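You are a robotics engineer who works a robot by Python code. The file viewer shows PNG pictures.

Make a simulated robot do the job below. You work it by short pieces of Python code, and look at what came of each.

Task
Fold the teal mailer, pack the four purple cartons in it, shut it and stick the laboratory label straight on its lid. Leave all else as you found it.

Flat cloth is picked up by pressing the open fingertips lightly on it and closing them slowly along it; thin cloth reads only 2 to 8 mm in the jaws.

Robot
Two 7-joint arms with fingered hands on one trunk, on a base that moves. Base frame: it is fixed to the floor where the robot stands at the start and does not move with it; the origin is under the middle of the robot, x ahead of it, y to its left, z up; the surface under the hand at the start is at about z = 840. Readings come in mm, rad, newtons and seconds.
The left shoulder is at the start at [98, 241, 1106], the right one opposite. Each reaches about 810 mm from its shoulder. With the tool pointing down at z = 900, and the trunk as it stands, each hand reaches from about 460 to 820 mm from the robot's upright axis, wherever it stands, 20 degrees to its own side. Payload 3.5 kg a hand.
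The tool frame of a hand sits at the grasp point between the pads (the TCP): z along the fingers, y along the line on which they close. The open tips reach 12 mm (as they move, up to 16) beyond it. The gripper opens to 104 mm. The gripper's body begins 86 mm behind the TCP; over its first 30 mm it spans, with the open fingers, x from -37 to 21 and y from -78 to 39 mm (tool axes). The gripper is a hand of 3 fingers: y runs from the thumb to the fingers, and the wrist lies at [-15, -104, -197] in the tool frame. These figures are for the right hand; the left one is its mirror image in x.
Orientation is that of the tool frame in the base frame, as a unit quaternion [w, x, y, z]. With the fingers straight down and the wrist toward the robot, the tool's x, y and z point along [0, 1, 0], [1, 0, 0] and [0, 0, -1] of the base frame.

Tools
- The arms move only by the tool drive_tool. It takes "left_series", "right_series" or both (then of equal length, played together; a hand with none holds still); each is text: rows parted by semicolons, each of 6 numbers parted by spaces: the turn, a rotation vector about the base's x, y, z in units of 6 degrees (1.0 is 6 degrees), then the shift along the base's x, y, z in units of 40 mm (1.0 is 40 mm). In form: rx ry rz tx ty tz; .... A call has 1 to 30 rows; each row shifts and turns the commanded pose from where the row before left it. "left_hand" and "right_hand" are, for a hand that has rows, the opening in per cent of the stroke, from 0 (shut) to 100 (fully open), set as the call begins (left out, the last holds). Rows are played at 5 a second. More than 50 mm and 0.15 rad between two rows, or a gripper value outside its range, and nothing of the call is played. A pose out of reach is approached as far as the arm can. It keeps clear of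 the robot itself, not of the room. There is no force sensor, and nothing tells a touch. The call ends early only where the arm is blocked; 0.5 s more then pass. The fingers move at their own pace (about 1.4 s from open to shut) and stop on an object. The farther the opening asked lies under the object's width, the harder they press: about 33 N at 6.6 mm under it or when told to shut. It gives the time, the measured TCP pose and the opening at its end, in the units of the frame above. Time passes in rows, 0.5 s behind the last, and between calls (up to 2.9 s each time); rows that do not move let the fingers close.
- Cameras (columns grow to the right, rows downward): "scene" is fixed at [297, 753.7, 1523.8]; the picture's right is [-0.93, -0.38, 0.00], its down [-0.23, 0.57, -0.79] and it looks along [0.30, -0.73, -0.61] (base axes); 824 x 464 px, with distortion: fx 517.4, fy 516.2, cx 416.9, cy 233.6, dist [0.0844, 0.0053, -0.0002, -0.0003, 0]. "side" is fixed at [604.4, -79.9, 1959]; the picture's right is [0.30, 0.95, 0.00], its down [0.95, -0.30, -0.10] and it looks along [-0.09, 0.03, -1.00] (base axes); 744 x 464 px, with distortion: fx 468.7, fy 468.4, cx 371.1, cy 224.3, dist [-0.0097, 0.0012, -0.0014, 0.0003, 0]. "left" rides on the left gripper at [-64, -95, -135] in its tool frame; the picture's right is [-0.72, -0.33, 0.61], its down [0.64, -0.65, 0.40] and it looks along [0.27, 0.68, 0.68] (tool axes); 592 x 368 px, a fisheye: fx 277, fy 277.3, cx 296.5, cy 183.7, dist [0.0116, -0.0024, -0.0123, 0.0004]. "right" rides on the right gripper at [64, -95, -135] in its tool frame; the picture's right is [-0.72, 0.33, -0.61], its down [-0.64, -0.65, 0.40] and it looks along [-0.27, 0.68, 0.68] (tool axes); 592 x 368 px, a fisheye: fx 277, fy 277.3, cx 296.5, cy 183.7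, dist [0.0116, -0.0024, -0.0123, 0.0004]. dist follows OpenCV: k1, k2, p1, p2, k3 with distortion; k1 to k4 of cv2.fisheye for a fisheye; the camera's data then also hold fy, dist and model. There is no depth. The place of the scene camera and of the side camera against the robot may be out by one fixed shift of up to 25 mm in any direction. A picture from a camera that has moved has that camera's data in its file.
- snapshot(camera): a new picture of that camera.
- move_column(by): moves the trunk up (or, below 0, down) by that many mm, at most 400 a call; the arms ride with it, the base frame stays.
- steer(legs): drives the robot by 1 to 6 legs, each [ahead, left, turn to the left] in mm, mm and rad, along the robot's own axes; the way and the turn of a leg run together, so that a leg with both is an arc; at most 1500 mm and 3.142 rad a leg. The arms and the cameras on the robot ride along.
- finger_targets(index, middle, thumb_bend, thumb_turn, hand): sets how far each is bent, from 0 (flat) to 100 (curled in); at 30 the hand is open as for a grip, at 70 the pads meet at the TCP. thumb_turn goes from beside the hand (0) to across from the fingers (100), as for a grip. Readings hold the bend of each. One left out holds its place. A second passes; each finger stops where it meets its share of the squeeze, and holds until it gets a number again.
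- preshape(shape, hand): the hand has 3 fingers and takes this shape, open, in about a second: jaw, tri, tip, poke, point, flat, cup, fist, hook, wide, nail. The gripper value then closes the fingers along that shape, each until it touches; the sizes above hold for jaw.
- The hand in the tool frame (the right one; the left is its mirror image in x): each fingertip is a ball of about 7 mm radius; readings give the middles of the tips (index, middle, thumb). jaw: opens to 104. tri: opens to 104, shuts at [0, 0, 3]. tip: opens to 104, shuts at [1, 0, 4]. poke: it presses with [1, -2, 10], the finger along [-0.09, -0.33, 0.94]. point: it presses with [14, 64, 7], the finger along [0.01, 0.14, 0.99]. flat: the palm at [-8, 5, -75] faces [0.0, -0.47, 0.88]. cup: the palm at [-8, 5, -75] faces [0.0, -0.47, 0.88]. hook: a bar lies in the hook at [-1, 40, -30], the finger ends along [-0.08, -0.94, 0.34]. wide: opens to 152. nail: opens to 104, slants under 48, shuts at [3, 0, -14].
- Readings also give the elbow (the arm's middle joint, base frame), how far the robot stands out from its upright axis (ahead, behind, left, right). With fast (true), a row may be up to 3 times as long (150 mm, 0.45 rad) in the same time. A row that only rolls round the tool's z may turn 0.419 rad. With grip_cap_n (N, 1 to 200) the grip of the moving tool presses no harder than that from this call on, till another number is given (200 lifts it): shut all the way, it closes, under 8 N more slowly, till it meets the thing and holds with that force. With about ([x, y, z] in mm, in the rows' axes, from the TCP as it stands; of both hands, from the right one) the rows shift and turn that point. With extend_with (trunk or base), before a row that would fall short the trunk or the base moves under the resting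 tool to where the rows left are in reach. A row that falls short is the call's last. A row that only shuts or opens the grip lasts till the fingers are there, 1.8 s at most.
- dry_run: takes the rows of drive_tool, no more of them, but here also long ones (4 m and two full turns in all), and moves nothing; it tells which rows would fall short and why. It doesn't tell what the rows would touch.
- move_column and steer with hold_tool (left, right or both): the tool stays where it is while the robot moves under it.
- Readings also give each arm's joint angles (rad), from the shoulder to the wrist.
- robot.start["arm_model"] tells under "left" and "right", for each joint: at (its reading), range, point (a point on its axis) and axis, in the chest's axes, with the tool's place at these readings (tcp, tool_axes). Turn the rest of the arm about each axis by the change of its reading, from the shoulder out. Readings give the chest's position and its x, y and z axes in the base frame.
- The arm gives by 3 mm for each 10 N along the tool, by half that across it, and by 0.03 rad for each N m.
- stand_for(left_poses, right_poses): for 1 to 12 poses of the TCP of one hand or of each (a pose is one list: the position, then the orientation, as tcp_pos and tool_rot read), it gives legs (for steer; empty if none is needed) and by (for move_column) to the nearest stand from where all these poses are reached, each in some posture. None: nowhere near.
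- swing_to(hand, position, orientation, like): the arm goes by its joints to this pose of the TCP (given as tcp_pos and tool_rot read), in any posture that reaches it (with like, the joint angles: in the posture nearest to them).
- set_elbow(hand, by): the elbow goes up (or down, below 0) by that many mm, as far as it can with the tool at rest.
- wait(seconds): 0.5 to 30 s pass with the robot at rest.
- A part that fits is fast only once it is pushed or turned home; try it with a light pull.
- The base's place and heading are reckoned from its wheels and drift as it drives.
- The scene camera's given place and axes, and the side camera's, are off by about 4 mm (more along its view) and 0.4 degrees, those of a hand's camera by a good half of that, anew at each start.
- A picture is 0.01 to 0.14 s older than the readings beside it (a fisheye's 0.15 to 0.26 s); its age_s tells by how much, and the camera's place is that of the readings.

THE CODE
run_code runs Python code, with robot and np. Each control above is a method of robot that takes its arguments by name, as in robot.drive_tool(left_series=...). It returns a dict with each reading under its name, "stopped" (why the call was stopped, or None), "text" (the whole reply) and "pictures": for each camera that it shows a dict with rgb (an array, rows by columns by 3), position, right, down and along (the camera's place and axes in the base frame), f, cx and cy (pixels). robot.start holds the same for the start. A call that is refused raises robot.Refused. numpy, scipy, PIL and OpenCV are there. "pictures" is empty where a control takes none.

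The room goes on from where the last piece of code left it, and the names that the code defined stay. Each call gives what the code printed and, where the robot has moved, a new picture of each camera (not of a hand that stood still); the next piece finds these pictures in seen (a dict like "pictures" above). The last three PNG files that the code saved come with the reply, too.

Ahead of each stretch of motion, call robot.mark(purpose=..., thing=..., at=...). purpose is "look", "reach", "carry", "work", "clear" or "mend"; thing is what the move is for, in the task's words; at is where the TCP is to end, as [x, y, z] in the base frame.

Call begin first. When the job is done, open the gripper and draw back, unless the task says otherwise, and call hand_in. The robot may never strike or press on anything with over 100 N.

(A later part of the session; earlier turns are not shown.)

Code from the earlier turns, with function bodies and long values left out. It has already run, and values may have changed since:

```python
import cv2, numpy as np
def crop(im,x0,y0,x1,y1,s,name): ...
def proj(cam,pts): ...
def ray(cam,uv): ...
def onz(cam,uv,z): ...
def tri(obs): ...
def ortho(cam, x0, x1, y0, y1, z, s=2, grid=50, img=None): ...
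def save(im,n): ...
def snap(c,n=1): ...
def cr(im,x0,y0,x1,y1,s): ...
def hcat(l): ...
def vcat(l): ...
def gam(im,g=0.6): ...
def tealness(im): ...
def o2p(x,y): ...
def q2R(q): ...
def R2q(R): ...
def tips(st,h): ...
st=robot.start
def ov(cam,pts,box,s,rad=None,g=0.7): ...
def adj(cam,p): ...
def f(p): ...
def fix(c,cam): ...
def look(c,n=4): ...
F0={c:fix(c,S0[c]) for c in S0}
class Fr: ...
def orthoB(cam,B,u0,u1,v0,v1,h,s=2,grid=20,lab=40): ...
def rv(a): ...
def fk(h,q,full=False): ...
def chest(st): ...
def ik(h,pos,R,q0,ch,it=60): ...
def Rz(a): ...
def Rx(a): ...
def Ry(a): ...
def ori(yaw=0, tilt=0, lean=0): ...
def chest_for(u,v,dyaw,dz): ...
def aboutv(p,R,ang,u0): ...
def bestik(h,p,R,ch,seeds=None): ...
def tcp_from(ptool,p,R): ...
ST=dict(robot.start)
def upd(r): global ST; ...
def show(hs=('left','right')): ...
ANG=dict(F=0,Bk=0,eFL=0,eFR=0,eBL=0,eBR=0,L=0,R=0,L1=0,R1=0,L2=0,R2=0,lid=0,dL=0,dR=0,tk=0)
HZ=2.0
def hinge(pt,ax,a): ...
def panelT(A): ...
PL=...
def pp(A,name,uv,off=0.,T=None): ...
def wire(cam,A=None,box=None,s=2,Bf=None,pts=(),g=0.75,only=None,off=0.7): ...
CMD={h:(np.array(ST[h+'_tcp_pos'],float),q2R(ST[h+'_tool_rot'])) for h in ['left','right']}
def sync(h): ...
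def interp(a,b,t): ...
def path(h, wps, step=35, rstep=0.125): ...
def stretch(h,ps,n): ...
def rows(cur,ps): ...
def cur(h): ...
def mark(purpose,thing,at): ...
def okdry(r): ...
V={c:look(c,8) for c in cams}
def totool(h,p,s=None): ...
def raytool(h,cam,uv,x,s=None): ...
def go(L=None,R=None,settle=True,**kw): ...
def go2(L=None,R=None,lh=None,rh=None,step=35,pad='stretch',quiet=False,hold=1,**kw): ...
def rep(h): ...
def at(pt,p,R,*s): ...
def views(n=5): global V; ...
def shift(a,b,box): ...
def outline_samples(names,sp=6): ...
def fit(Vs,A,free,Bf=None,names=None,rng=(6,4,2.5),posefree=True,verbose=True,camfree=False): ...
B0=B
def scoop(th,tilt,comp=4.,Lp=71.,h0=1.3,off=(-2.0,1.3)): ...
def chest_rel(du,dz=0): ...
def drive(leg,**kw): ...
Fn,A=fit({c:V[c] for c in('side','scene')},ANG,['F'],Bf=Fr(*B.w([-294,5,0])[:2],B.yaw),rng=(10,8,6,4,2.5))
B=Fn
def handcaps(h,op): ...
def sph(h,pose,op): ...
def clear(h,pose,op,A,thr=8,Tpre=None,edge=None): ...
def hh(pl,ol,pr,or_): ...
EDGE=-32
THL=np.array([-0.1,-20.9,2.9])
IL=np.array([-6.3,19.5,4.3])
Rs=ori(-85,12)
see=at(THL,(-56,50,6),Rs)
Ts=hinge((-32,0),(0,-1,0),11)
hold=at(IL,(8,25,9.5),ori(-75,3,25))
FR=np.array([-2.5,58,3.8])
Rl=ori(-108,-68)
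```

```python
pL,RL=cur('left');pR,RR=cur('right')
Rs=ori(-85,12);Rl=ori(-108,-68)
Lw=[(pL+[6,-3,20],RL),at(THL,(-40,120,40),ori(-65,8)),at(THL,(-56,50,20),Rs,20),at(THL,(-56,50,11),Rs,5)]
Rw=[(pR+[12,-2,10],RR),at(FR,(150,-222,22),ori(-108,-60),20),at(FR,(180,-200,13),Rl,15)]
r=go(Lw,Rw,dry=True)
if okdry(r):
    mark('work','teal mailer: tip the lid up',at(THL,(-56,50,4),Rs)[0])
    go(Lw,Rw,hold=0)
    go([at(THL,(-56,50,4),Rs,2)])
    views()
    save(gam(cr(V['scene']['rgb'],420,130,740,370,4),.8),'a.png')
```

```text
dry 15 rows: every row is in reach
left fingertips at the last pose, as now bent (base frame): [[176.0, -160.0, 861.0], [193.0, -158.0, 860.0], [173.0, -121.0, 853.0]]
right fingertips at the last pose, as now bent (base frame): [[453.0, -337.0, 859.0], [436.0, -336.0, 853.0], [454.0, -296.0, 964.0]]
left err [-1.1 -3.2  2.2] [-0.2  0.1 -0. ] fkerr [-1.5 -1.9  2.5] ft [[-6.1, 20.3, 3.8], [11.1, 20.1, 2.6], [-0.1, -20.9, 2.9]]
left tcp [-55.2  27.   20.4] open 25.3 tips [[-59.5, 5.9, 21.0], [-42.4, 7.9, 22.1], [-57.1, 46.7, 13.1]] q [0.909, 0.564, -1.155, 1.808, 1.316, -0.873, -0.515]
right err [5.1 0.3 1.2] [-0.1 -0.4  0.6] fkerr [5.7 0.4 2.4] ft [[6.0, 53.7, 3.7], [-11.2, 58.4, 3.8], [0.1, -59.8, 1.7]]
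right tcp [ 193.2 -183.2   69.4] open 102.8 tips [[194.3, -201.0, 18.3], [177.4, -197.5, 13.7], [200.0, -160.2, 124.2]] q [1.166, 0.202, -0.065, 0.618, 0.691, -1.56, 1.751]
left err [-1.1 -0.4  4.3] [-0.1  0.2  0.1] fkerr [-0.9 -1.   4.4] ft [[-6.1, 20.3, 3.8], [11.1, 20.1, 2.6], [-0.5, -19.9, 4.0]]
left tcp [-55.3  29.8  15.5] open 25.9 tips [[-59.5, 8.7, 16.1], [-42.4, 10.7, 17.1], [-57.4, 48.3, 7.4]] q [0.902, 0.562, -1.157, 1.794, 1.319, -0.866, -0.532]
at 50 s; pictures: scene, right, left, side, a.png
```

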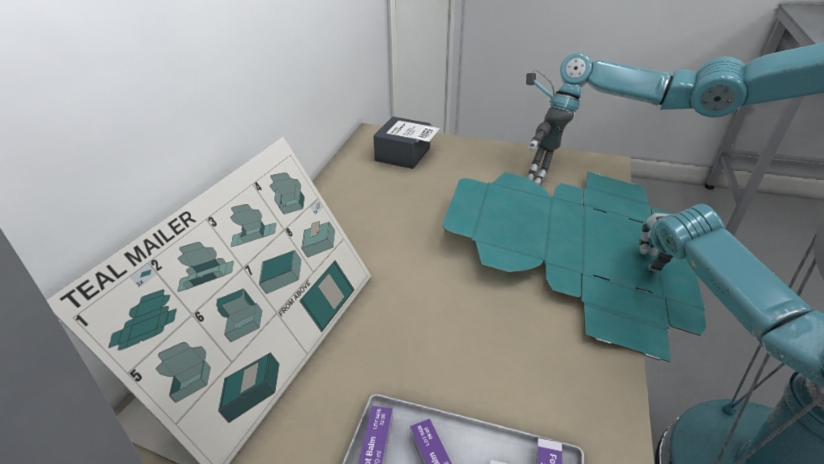

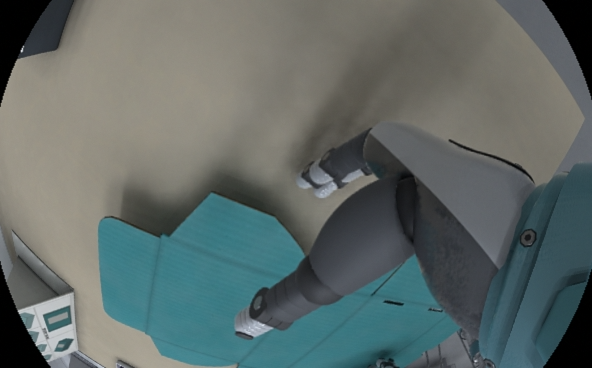

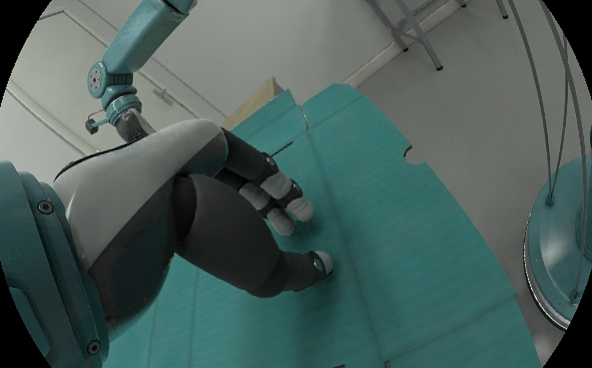

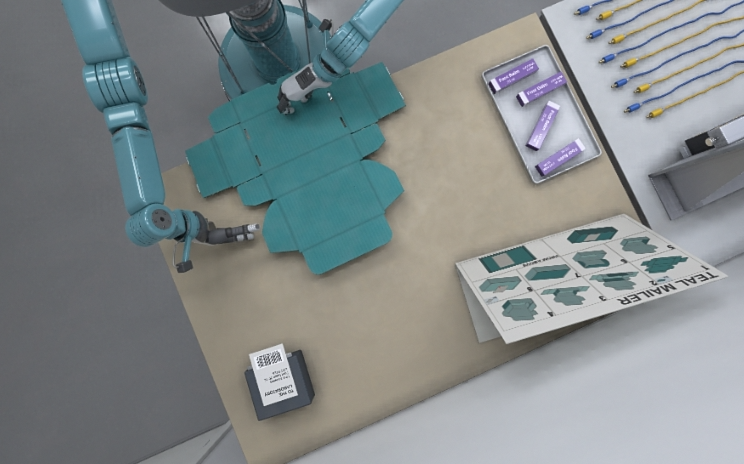

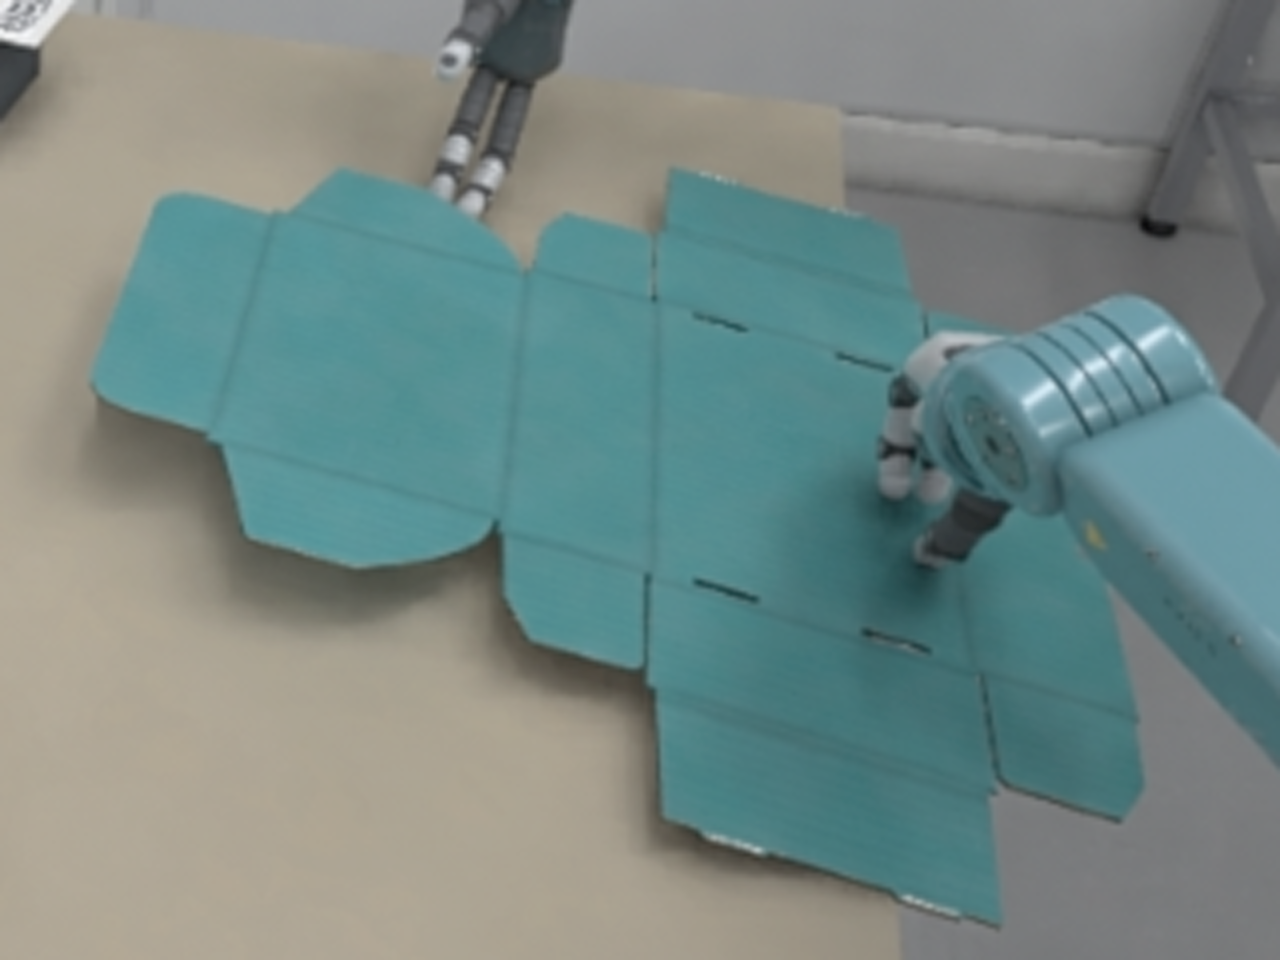

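```python
_panelT=panelT
def panelT(A):
    T=_panelT(A)
    if A.get('P',0):
        M=np.eye(4);R=Ry(-A['P']);c=np.array([EDGE,0,0.]);M[:3,:3]=R;M[:3,3]=c-R@c
        T={k:M@v for k,v in T.items()}
    return T
ANG['P']=0
Fn,A=fit({c:V[c] for c in('side','scene')},dict(ANG,P=9,Bk=-2),['P','Bk','lid'],rng=(12,8,6,4,2.5))
Fn,A=fit(V,A,['P','Bk','lid','tk','dR','R','L','F'],Bf=Fn,rng=(10,6,4,2.5))
print([pp(A,'dR',p_).round(1) for p_ in [(165,-137),(188,-156),(210,-167)]])
save(wire(V['scene'],A,Bf=Fn,box=(420,130,740,370),s=4,pts=np.vstack([tips(ST,'left'),tips(ST,'right')])),'a.png')
```

```text
shift [1.  0.3] dyaw -0.06 {'P': 10.3, 'Bk': -1.4, 'lid': -0.5} {'side': (170, [0.1, 0.0, 0.0]), 'scene': (153, [-0.1, -0.0, 0.0])} rms 0.53
shift [0.8 0.3] dyaw -0.07 {'P': 9.5, 'Bk': 0.5, 'lid': -1.6, 'tk': -2.2, 'dR': 0.4, 'R': 0.6, 'L': 0.3, 'F': -4.1} {'left': (15, [-0.0, 0.1, -0.7]), 'right': (61, [-0.4, -0.9, -6.8]), 'side': (171, [0.1, 0.1, 0.0]), 'scene': (154, [-0.0, -0.0, 0.1])} rms 0.68
[array([ 161.9, -137. ,   35. ]), array([ 184.6, -156. ,   38.5]), array([ 206.4, -167. ,   41.8])]
at 50 s; pictures: a.png
```

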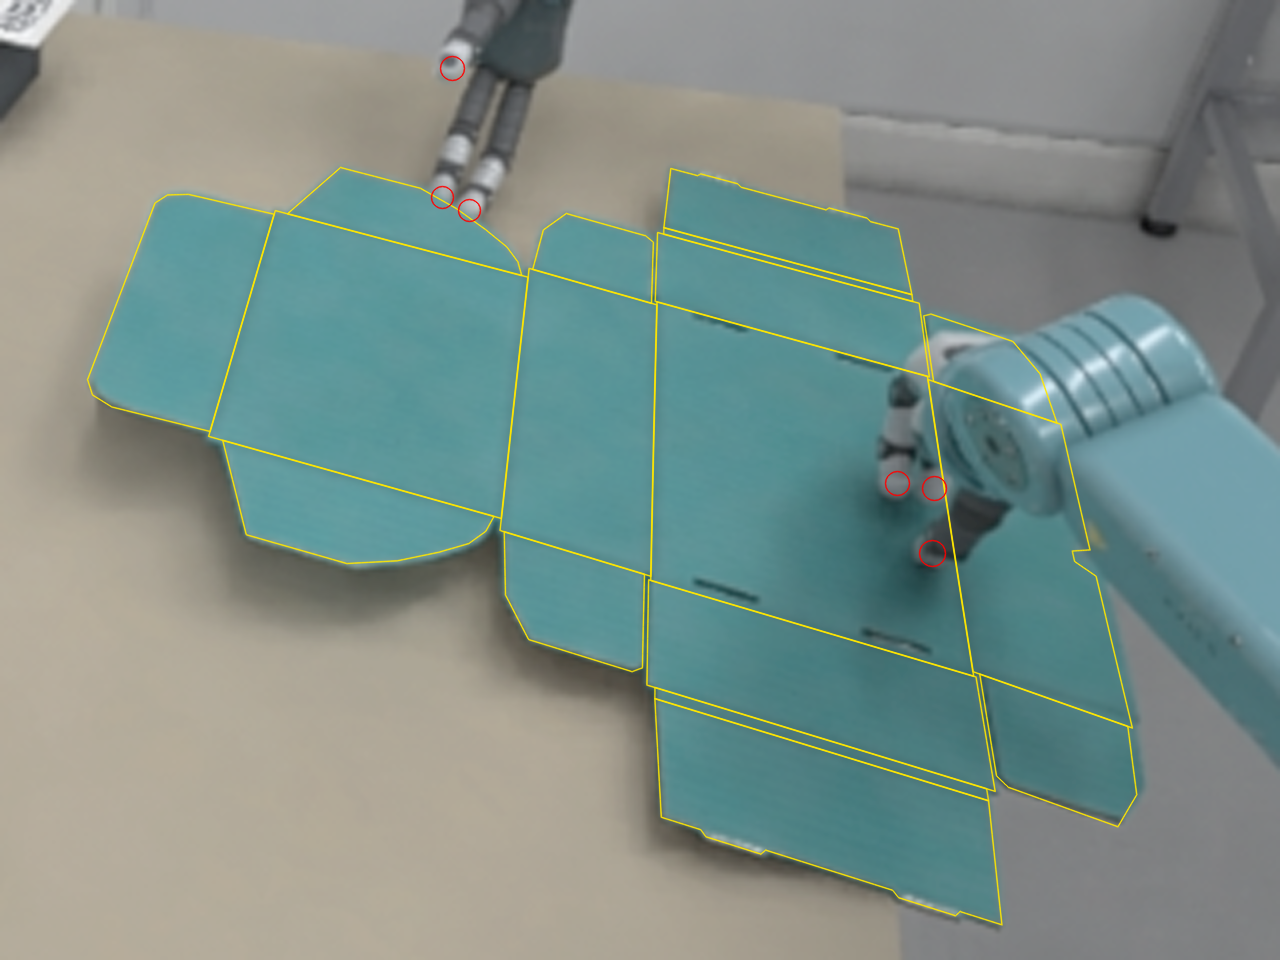

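```python
B=Fn
def rezero(h,e=None):
    if e is None:
        P_,Rq=fk(h,ST[h+'_joint angles']);c,Rc=chest(ST)
        CMD[h]=((np.array(ST[h+'_tcp_pos'])+Rc@P_+c)/2,CMD[h][1])
    else: CMD[h]=(CMD[h][0]+B.R@np.array(e,float),CMD[h][1])
rezero('right');rezero('left',(-1.3,-1.5,2.3))
def lidpose(a,s=186):
    v=np.interp(a,[11,45],[-126,-100]);tilt=np.interp(a,[11,45],[-68,-84]);yaw=np.interp(a,[11,45,110],[-108,-104,-98])
    roll=np.interp(a,[11,45,110],[0,38,92])
    p_=pp(dict(ANG,Bk=a),'lid',(s,v),-9)
    return at(FR,p_,Ry(-roll)@ori(yaw,tilt))
Rhd=ori(-80,8,20);hold=at(THL,(22,55,11.5),Rhd)
for a in (11,25,45,70,90,110,118):
    print(a,lidpose(a)[0].round(),clear('right',lidpose(a),103,dict(ANG,Bk=a)),clear('left',hold,26,dict(ANG,Bk=a)),hh(hold,26,lidpose(a),103))
r=go(R=[lidpose(a) for a in range(11,115,7)],dry=True)
mark('reach','lid and back wall of the teal mailer',lidpose(11)[0])
go(R=[lidpose(11)+(15,)],hold=0,quiet=True)
mark('reach','floor of the teal mailer',hold[0])
go([at(THL,(-54,50,22),Rs,8),at(THL,(-20,52,30),ori(-83,10,8),20),at(THL,(22,55,25),Rhd,20),at(THL,(22,55,4.5),Rhd,5)])
views()
Fn,A=fit({c:V[c] for c in('side','scene')},dict(ANG,Bk=10),['P','Bk','lid'],rng=(12,8,6,4,2.5))
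save(wire(V['scene'],A,Bf=Fn,box=(420,130,740,370),s=4,pts=np.vstack([tips(ST,'left'),tips(ST,'right')])),'a.png')
```

```text
11 [ 194. -109.   70.] {'dR': ('i', -7.4, 'out'), 'table': ('m', 7.1)} {'base': ('t', 1.0, 'in'), 'table': ('t', 3.3)} ('m', 'm', 175.2)
25 [ 169. -105.   98.] {'lid': ('m', 2.8, 'out'), 'dR': ('i', -8.0, 'in')} {'base': ('t', 1.0, 'in'), 'table': ('t', 3.3)} ('m', 't', 157.8)
45 [126. -98. 123.] {'lid': ('i', 0.1, 'out'), 'dR': ('i', -8.0, 'in')} {'base': ('t', 1.0, 'in'), 'table': ('t', 3.3)} ('palm', 't', 125.0)
70 [ 72. -98. 138.] {'lid': ('m', -0.5, 'out'), 'dR': ('i', -8.6, 'out')} {'base': ('t', 1.0, 'in'), 'table': ('t', 3.3)} ('palm', 't', 102.7)
90 [ 26. -98. 133.] {'lid': ('m', -1.0, 'out'), 'dR': ('i', -8.7, 'out')} {'base': ('t', 1.0, 'in'), 'table': ('t', 3.3)} ('m', 'm', 93.8)
110 [-16. -98. 112.] {'lid': ('m', -1.5, 'out'), 'dR': ('i', -8.0, 'out')} {'base': ('t', 1.0, 'in'), 'lid': ('palm', 1.8, 'in'), 'dL': ('wr', 1.8, 'in'), 'table': ('t', 3.3)} ('m', 'm', 80.8)
118 [-31. -98. 107.] {'lid': ('m', -2.7, 'out'), 'dR': ('i', -8.9, 'out')} {'base': ('t', 1.0, 'in'), 'Bk': ('m', 0.8, 'in'), 'lid': ('wr', -20.9, 'in'), 'tk': ('wr', -0.7, 'in'), 'dL': ('wr', -23.1, 'in'), 'table': ('t', 3.3)} ('m', 'm', 77.6)
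dry 22 rows: every row is in reach
right fingertips at the last pose, as now bent (base frame): [[288.0, -257.0, 962.0], [294.0, -254.0, 945.0], [174.0, -260.0, 954.0]]
left err [1.5 0.  7. ] [ 0.2 -0.3  0.3] fkerr [0.6 0.6 8.1] ft [[-6.1, 20.3, 3.8], [11.1, 20.1, 2.6], [1.7, -20.8, 3.2]]
left tcp [25.2 34.7 17. ] open 26.3 tips [[23.6, 13.4, 14.0], [39.0, 16.6, 21.0], [25.2, 55.2, 11.9]] q [0.951, 0.508, -1.194, 1.749, 0.887, -0.799, -0.408]
shift [10.5  7.2] dyaw 7.18 {'P': 0.5, 'Bk': 0.3, 'lid': -0.9} {'side': (143, [-0.0, 0.0, -0.0]), 'scene': (189, [0.0, -0.0, 0.0])} rms 0.39
at 55 s; pictures: scene, right, left, side, a.png
```

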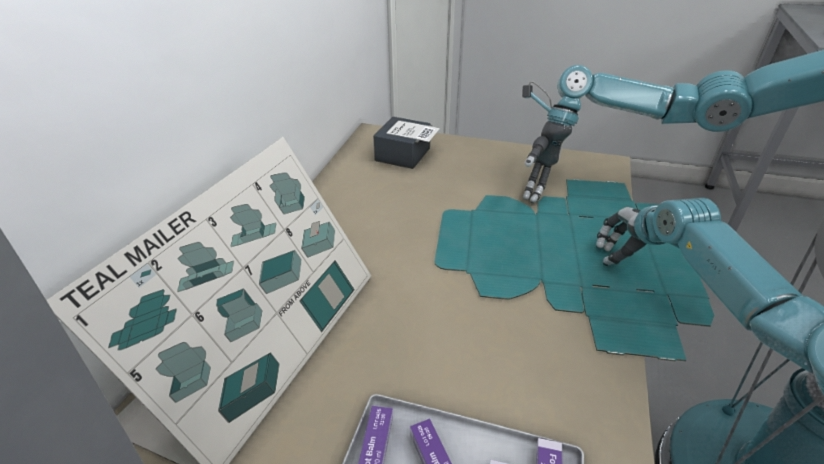

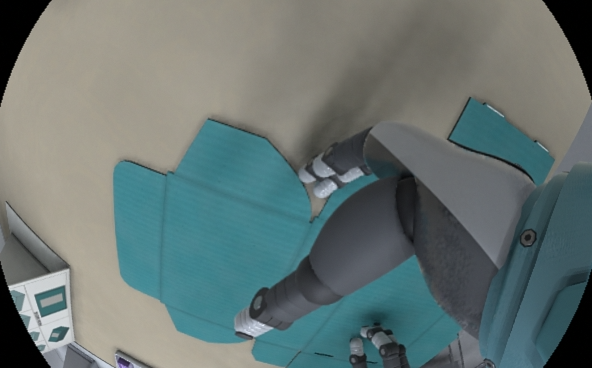

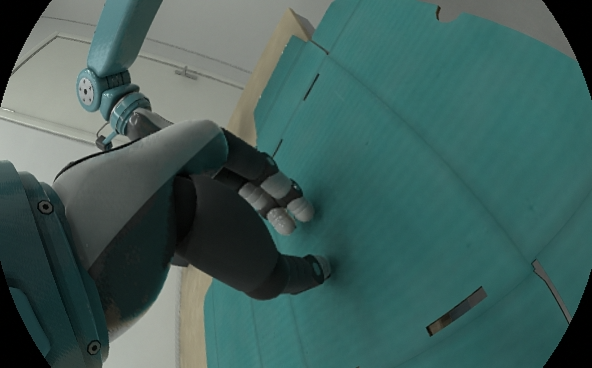

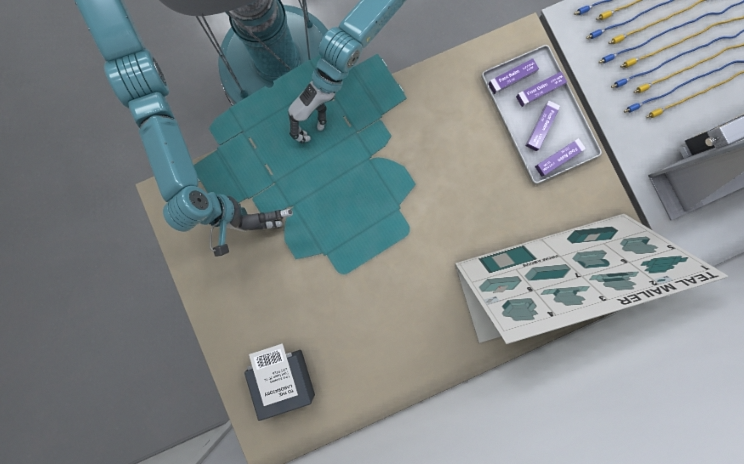

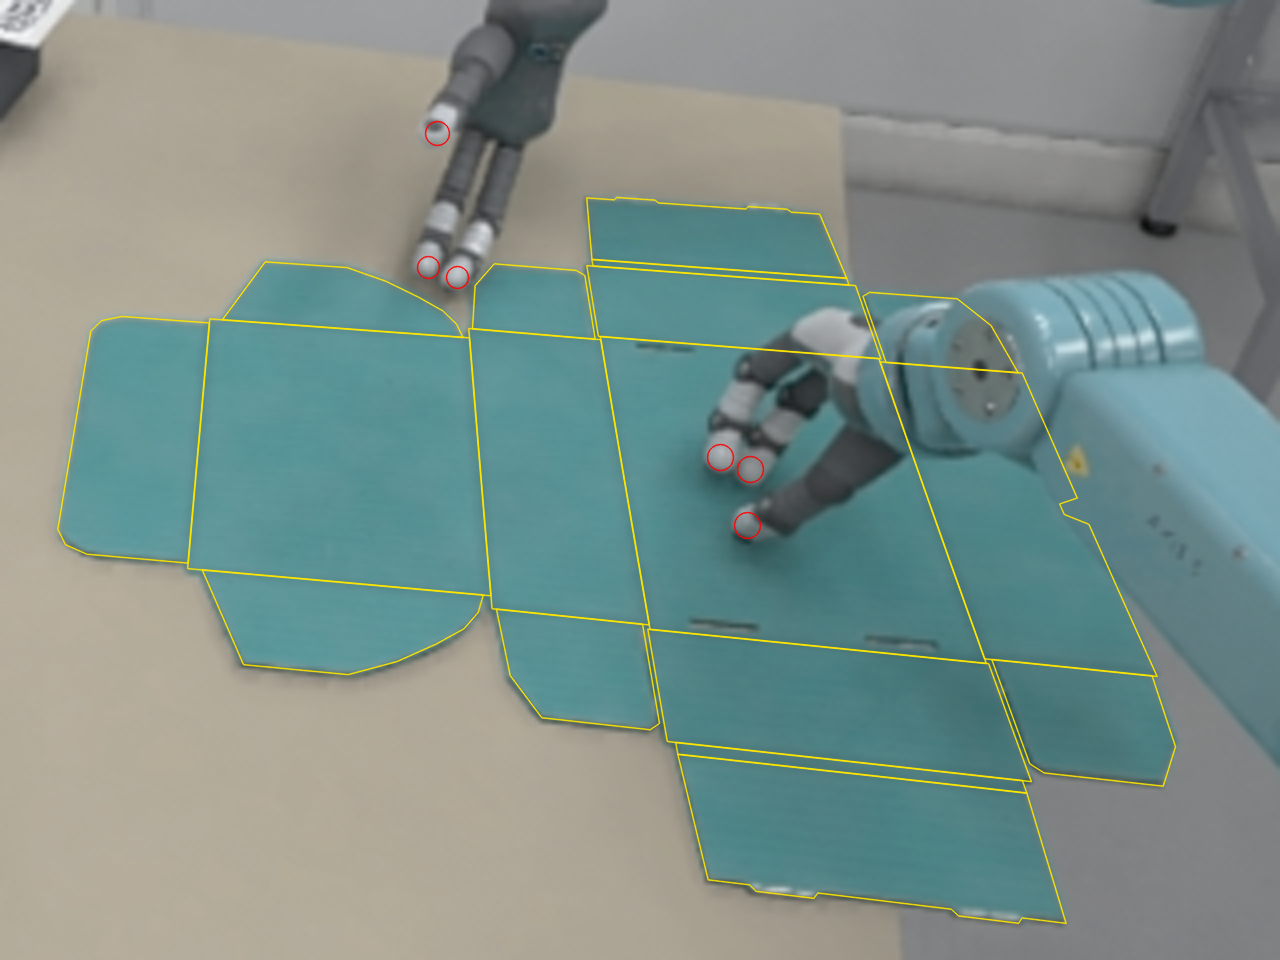

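```python
B=Fn
def edge_u(v):
    a=B.l(B0.w([-325,0,0]));b=B.l(B0.w([-325,100,0]));return a[0]+(b[0]-a[0])*(v-a[1])/(b[1]-a[1])
print([round(edge_u(v),1) for v in (-240,-100,0,85,240)])
def panelT(A):
    T=_panelT(A)
    if A.get('P',0):
        ax=np.array([edge_u(100)-edge_u(0),100,0]);ax/=np.linalg.norm(ax)
        M=np.eye(4);R=rv(-ax*np.radians(A['P']));c=np.array([edge_u(0),0,0.]);M[:3,:3]=R;M[:3,3]=c-R@c
        T={k:M@v for k,v in T.items()}
    return T
EDGE=edge_u(0)
OPL=68;FR2=np.array([-2.5,OPL/2+7.3,3.8])
def lidpose(a,s=188):
    v=np.interp(a,[15,45],[-116,-98]);yaw=np.interp(a,[15,45,110],[-108,-104,-98]);tilt=np.interp(a,[15,45],[-94,-97])
    roll=np.interp(a,[15,45,110],[8,40,98])
    p_=pp(dict(ANG,Bk=a),'lid',(s,v),-9)
    return at(FR2,p_,Ry(-roll)@ori(yaw,tilt))
a0=18
for a in (18,25,45,70,90,110):
    print(a,lidpose(a)[0].round(),clear('right',lidpose(a),OPL,dict(ANG,Bk=a)))
p0,R0=lidpose(a0);print('tips',p0+R0@FR2)
for dv in (-85,-60,-30,0): print(dv,clear('right',(p0+[0,dv,0],R0),OPL,dict(ANG,P=16,Bk=-1.5),thr=20))
print(clear('right',(p0+[0,-85,0],R0),OPL,dict(ANG,P=8),thr=20))
Rs=ori(-88,12)
print(clear('left',at(THL,(-62,85,2.8),Rs),26,dict(ANG,P=16)))
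pR,RR=cur('right');pL,RL=cur('left')
Rw=[(pR+[-8,-45,6],RR),(p0+[-5,-85,0],R0)]
Lw=[(pL+[0,0,18],RL,10),at(THL,(-62,85,22),Rs,25),at(THL,(-62,85,12),Rs,6)]
r=go(Lw,Rw+[(p0,R0)]+[lidpose(a) for a in range(25,115,10)],dry=True)
```

```text
[np.float64(-77.0), np.float64(-57.4), np.float64(-43.4), np.float64(-31.5), np.float64(-9.7)]
18 [ 177. -122.   69.] {'lid': ('m', 1.6, 'out'), 'dR': ('m', -0.7, 'out'), 'table': ('m', -3.5)}
25 [ 168. -118.   81.] {'lid': ('m', -0.3, 'out'), 'eBR': ('palm', 6.9, 'in'), 'dR': ('m', -0.6, 'out'), 'table': ('m', 7.5)}
45 [ 135. -107.  109.] {'lid': ('m', -0.4, 'out'), 'eBR': ('palm', 4.3, 'in'), 'dR': ('i', -1.0, 'out')}
70 [  85. -107.  127.] {'lid': ('m', -0.8, 'out'), 'dR': ('i', -1.3, 'out')}
90 [  42. -107.  125.] {'lid': ('m', -1.1, 'out'), 'dR': ('i', -1.6, 'out')}
110 [   1. -107.  109.] {'lid': ('m', -1.5, 'out'), 'dR': ('i', -1.6, 'out')}
tips [ 185.12818058 -114.2          29.1319542 ]
-85 {'table': ('m', -3.5)}
-60 {'table': ('m', -3.5)}
-30 {'table': ('m', -3.5)}
0 {'eBR': ('palm', 12.6, 'out'), 'table': ('m', -3.5)}
{'table': ('m', -3.5)}
{'base': ('t', 0.5, 'in'), 'F': ('t', 6.5, 'in'), 'table': ('m', 5.1)}
dry 28 rows: right hand would fall short: row 5, 6, 7 (row 5: the arm is stretched; short by 3.0 mm and 0.052 rad; another posture of the arm reaches the last pose; with extend_with the robot looks for a place from which the rows are in reach)
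left fingertips at the last pose, as now bent (base frame): [[171.0, -127.0, 860.0], [187.0, -122.0, 861.0], [167.0, -86.0, 852.0]]
right fingertips at the last pose, as now bent (base frame): [[336.0, -232.0, 967.0], [336.0, -228.0, 950.0], [226.0, -275.0, 951.0]]
at 55 s; pictures: scene, side
```

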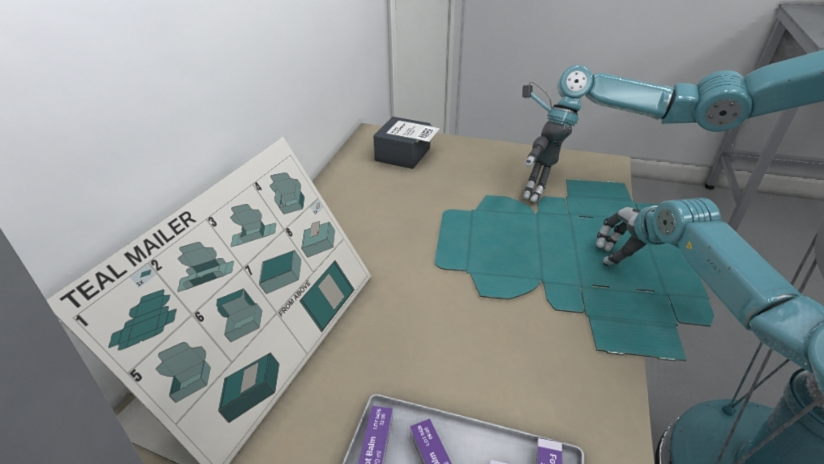

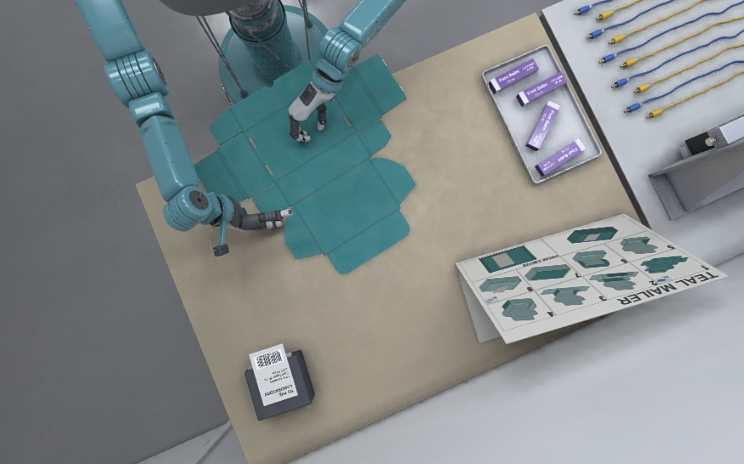

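```python
a0=22
p0,R0=lidpose(a0,186);tp=p0+R0@FR2;print(tp,clear('right',(p0,R0),OPL,dict(ANG,Bk=a0)))
Rpre=Rz(-10)@R0;pre=at(FR2,tp+[-10,-72,0],Rpre)
for P_ in (0,4,8,12,16): print(P_,clear('right',pre,OPL,dict(ANG,P=P_),thr=15))
print('in',clear('right',(p0,R0),OPL,dict(ANG,P=16,Bk=-1.5),thr=20))
Rw=[(pR+[-8,-32,10],RR),pre]
r=go(Lw,Rw+[(p0,R0)]+[lidpose(a,186) for a in range(25,115,10)],dry=True)
if okdry(r):
    mark('mend','lid and back wall of the teal mailer',pre[0])
    go(Lw,Rw,rh=66,hold=0,quiet=True)
    go([at(THL,(-62,85,2),Rs,2.5)]);rep('right')
    views()
    Fn,A=fit({c:V[c] for c in('side','scene')},dict(ANG,P=15,Bk=-1),['P','Bk','lid'],rng=(14,10,6,4,2.5))
    save(wire(V['scene'],A,Bf=Fn,box=(420,110,740,370),s=4,pts=np.vstack([tips(ST,'left'),tips(ST,'right')])),'a.png')
```

```text
[ 181.10682683 -111.8          36.17319366] {'lid': ('m', 0.3, 'out'), 'eBR': ('palm', 6.1, 'in'), 'dR': ('m', -0.6, 'out'), 'table': ('m', 2.0)}
0 {'table': ('m', 2.0)}
4 {'table': ('m', 2.0)}
8 {'table': ('m', 2.0)}
12 {'table': ('m', 2.0)}
16 {'table': ('m', 2.0)}
in {'eBR': ('palm', 9.1, 'out'), 'table': ('m', 2.0)}
dry 26 rows: right hand would fall short: row 9 (row 9: the arm is stretched; short by 9.0 mm and 0.017 rad; another posture of the arm reaches the last pose; with extend_with the robot looks for a place from which the rows are in reach)
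left fingertips at the last pose, as now bent (base frame): [[172.0, -127.0, 860.0], [188.0, -122.0, 861.0], [168.0, -86.0, 852.0]]
right fingertips at the last pose, as now bent (base frame): [[337.0, -231.0, 965.0], [337.0, -227.0, 949.0], [227.0, -274.0, 949.0]]
at 55 s; pictures: scene, side
```

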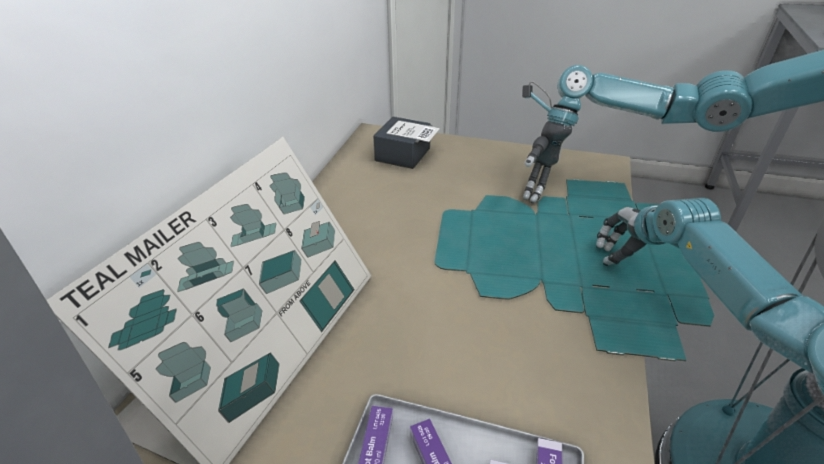

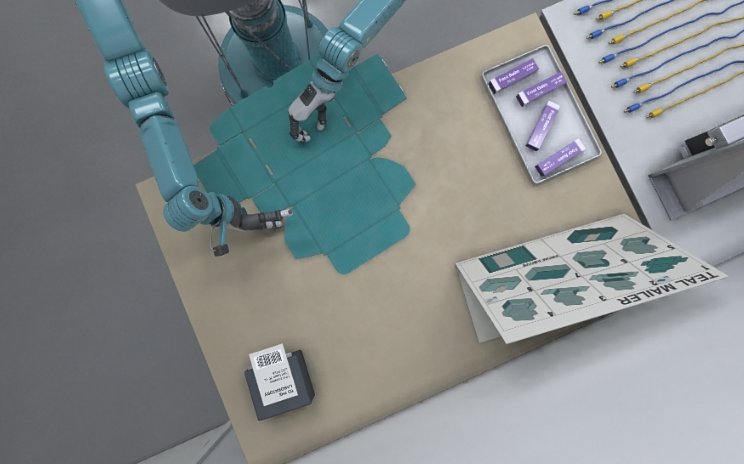

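```python
def lidpose(a,s=186):
    v=np.interp(a,[20,45],[-114,-98]);yaw=np.interp(a,[20,45,110],[-109,-104,-98]);tilt=np.interp(a,[20,45],[-92,-97])
    roll=np.interp(a,[20,45,110],[19,43,98])
    p_=pp(dict(ANG,Bk=a),'lid',(s,v),-9)
    return at(FR2,p_,Ry(-roll)@ori(yaw,tilt))
a0=23
p0,R0=lidpose(a0);tp=p0+R0@FR2;print(tp,clear('right',(p0,R0),OPL,dict(ANG,Bk=a0)))
Rpre=Rz(-6)@R0;pre=at(FR2,tp+[-10,-72,0],Rpre)
for P_ in (0,4,8,12,16): print(P_,clear('right',pre,OPL,dict(ANG,P=P_),thr=15))
print('in',clear('right',(p0,R0),OPL,dict(ANG,P=16,Bk=-1.5),thr=20))
Rw=[(pR+[-8,-32,10],RR),pre]
r=go(Lw,Rw+[(p0,R0)]+[lidpose(a) for a in range(25,115,10)],dry=True)
if okdry(r):
    mark('mend','lid and back wall of the teal mailer',pre[0])
    go(Lw,Rw,rh=66,hold=0,quiet=True)
    go([at(THL,(-62,85,2),Rs,2.5)]);rep('right')
    views()
    Fn,A=fit({c:V[c] for c in('side','scene')},dict(ANG,P=15,Bk=-1),['P','Bk','lid'],rng=(14,10,6,4,2.5))
    save(wire(V['scene'],A,Bf=Fn,box=(420,110,740,370),s=4,pts=np.vstack([tips(ST,'left'),tips(ST,'right')])),'a.png')
```

```text
[ 180.49388102 -112.08         38.0634394 ] {'lid': ('m', 1.0, 'out'), 'eBR': ('palm', 3.0, 'in'), 'dR': ('i', -1.6, 'out'), 'table': ('m', 3.2)}
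0 {'table': ('m', 3.2)}
4 {'table': ('m', 3.2)}
8 {'table': ('m', 3.2)}
12 {'table': ('m', 3.2)}
16 {'table': ('m', 3.2)}
in {'eBR': ('palm', 6.2, 'out'), 'dR': ('i', 18.3, 'out'), 'table': ('m', 3.2)}
dry 27 rows: every row is in reach
left fingertips at the last pose, as now bent (base frame): [[171.0, -126.0, 859.0], [187.0, -121.0, 860.0], [167.0, -85.0, 852.0]]
right fingertips at the last pose, as now bent (base frame): [[337.0, -231.0, 965.0], [337.0, -228.0, 948.0], [227.0, -274.0, 948.0]]
left err [-0.6  1.   1.4] [-0.   0.5  0.2] fkerr [0.7 0.5 2.3] ft [[-6.1, 20.3, 3.8], [11.1, 20.1, 2.6], [-0.9, -19.3, 3.0]]
left tcp [-61.8  66.2  10.6] open 24.9 tips [[-67.1, 45.3, 11.2], [-49.9, 46.5, 12.1], [-63.5, 84.4, 3.7]] q [0.866, 0.679, -1.148, 1.866, 1.311, -0.813, -0.494]
right err [-1.  -1.   1.4] [-0.5 -0.4 -0.1] fkerr [-0.8 -0.6  1.8] ft [[6.2, 40.8, 3.6], [-11.0, 41.6, 5.2], [-0.4, -41.4, 3.6]]
right tcp [ 154.2 -189.6   77.8] open 67.6 tips [[176.8, -189.1, 43.1], [163.3, -180.7, 36.4], [138.9, -185.9, 116.3]] q [0.916, 0.171, 0.236, 0.716, 1.075, -1.361, 1.204]
shift [ 1.  -0.5] dyaw 0.02 {'P': 20.3, 'Bk': -2.3, 'lid': 0.2} {'side': (172, [0.2, 0.1, 0.0]), 'scene': (173, [-0.2, -0.1, 0.1])} rms 0.57
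at 59 s; pictures: scene, right, left, side, a.png
```

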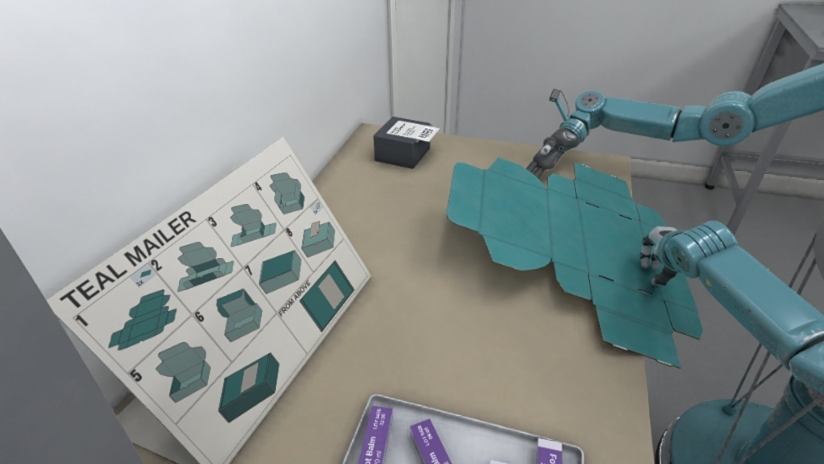

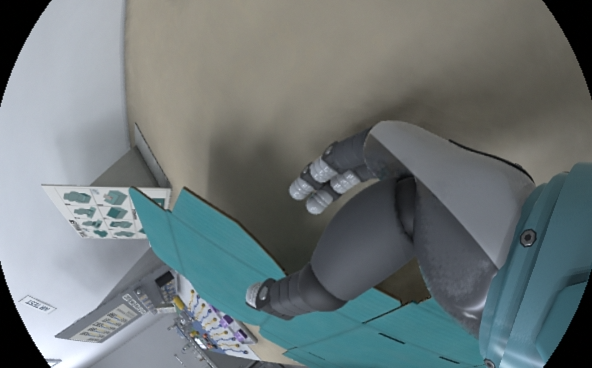

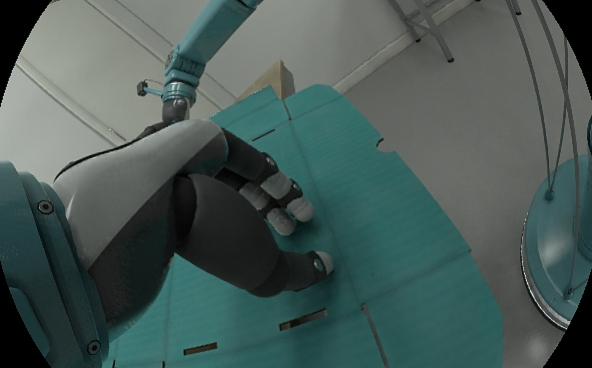

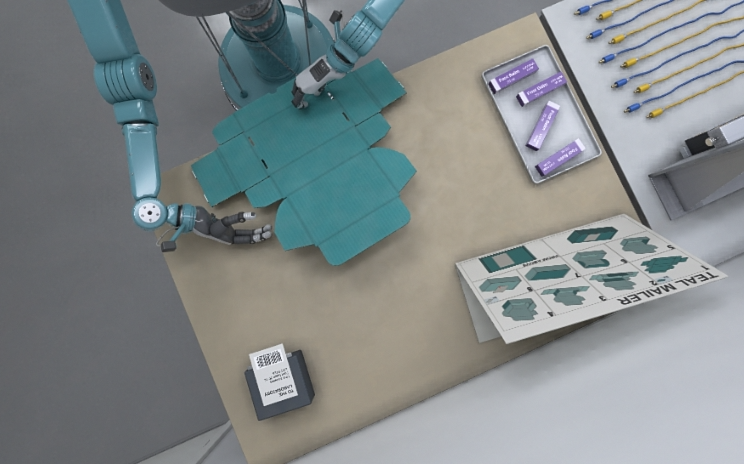

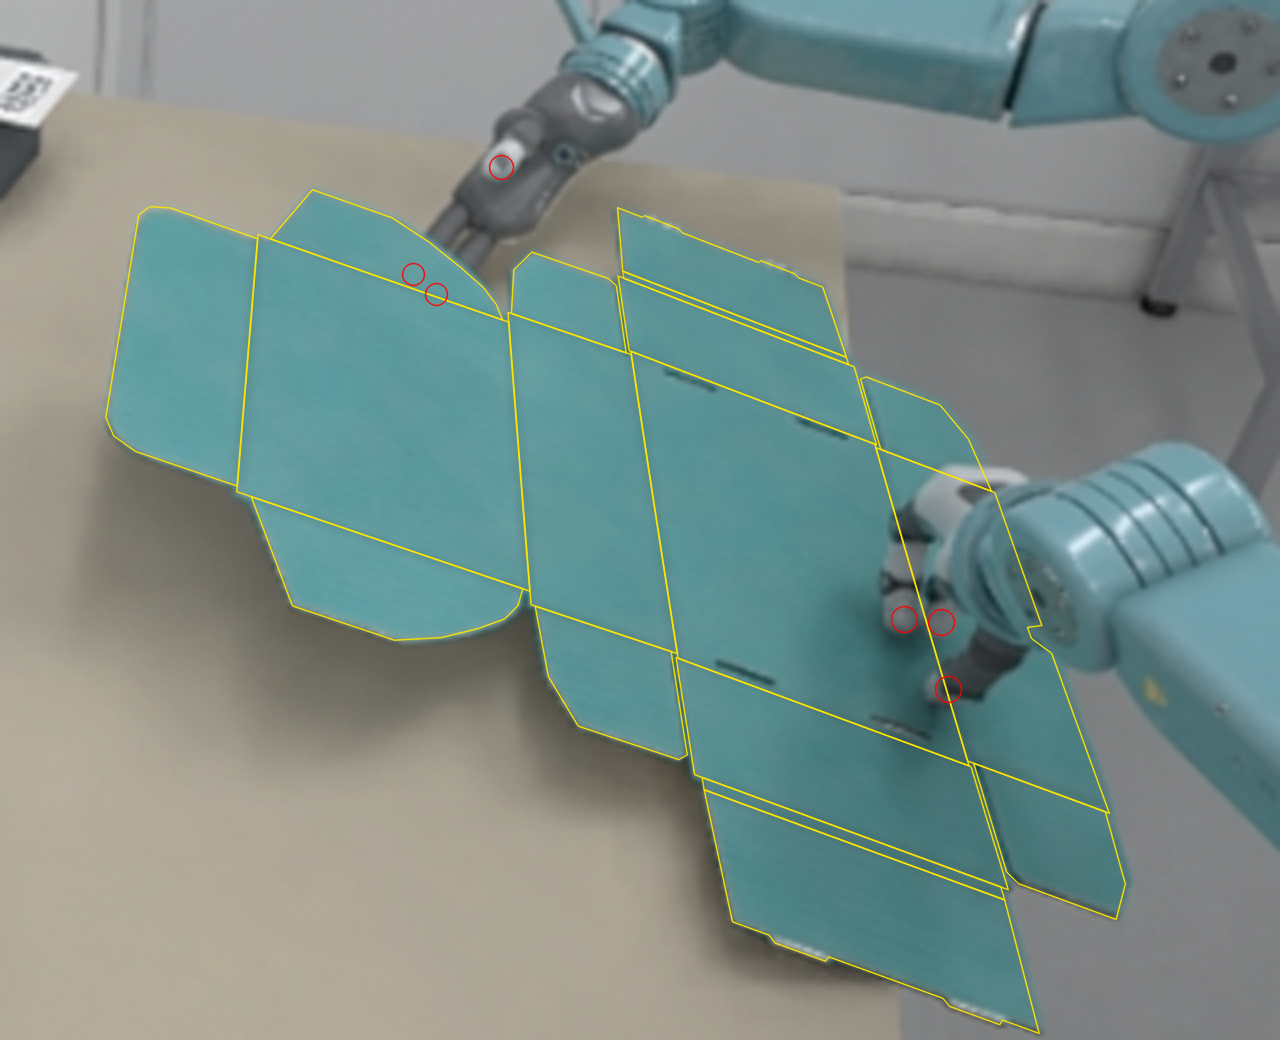

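```python
B=Fn;rezero('right')
tp2=tp+[1,8,0];ins=at(FR2,tp2,R0)
worst=[]
for t in np.linspace(0,1,5):
    po=interp(cur('right'),ins,t);c_=clear('right',po,OPL,A,thr=12);print(c_)
    worst+=[v[1] for k,v in c_.items() if k!='table']
for P_ in (16,13,11): print(P_,clear('right',ins,OPL,dict(A,P=P_),thr=12))
if min(worst+[99])>2:
    mark('reach','lid and back wall of the teal mailer',ins[0])
    go(R=[ins+(15,)],hold=0,quiet=True)
    mark('reach','floor of the teal mailer',hold[0])
    go([at(THL,(-62,85,12),Rs,2.5),at(THL,(-55,82,26),Rs,10),at(THL,(-20,68,40),ori(-83,10,8),20),at(THL,(22,55,36),Rhd,20),at(THL,(22,55,4.5),Rhd,6)])
    views()
    Fn,A=fit({c:V[c] for c in('side','scene')},dict(ANG,Bk=23),['P','Bk','lid'],rng=(12,8,6,4,2.5))
    save(wire(V['scene'],A,Bf=Fn,box=(420,110,740,370),s=4,pts=np.vstack([tips(ST,'left'),tips(ST,'right')])),'a.png')
```

```text
{'table': ('m', 4.8)}
{'table': ('m', 4.4)}
{'table': ('m', 4.0)}
{'table': ('m', 3.6)}
{'eBR': ('palm', 7.0, 'out'), 'table': ('m', 3.2)}
16 {'eBR': ('palm', -1.4, 'out'), 'table': ('m', 3.2)}
13 {'lid': ('i', 4.2, 'out'), 'eBR': ('palm', -2.4, 'out'), 'dR': ('i', 4.1, 'out'), 'table': ('m', 3.2)}
11 {'lid': ('i', -4.1, 'out'), 'eBR': ('palm', -5.9, 'out'), 'dR': ('i', -4.7, 'out'), 'table': ('m', 3.2)}
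left err [ 0.6 -2.3  7.2] [ 0.3 -0.1  0.2] fkerr [ 1.8 -1.   6.4] ft [[-6.1, 20.3, 3.8], [11.1, 20.1, 2.6], [2.7, -21.4, 3.6]]
left tcp [24.2 32.4 17.2] open 26.3 tips [[22.6, 11.1, 14.1], [38.0, 14.2, 21.1], [25.3, 53.6, 12.1]] q [0.942, 0.513, -1.192, 1.78, 0.737, -0.831, -0.213]
shift [-0.4  0.4] dyaw 0.27 {'P': 0.5, 'Bk': 18.5, 'lid': 5.2} {'side': (144, [0.1, 0.0, 0.0]), 'scene': (172, [-0.1, -0.0, -0.0])} rms 0.52
at 65 s; pictures: scene, right, left, side, a.png
```

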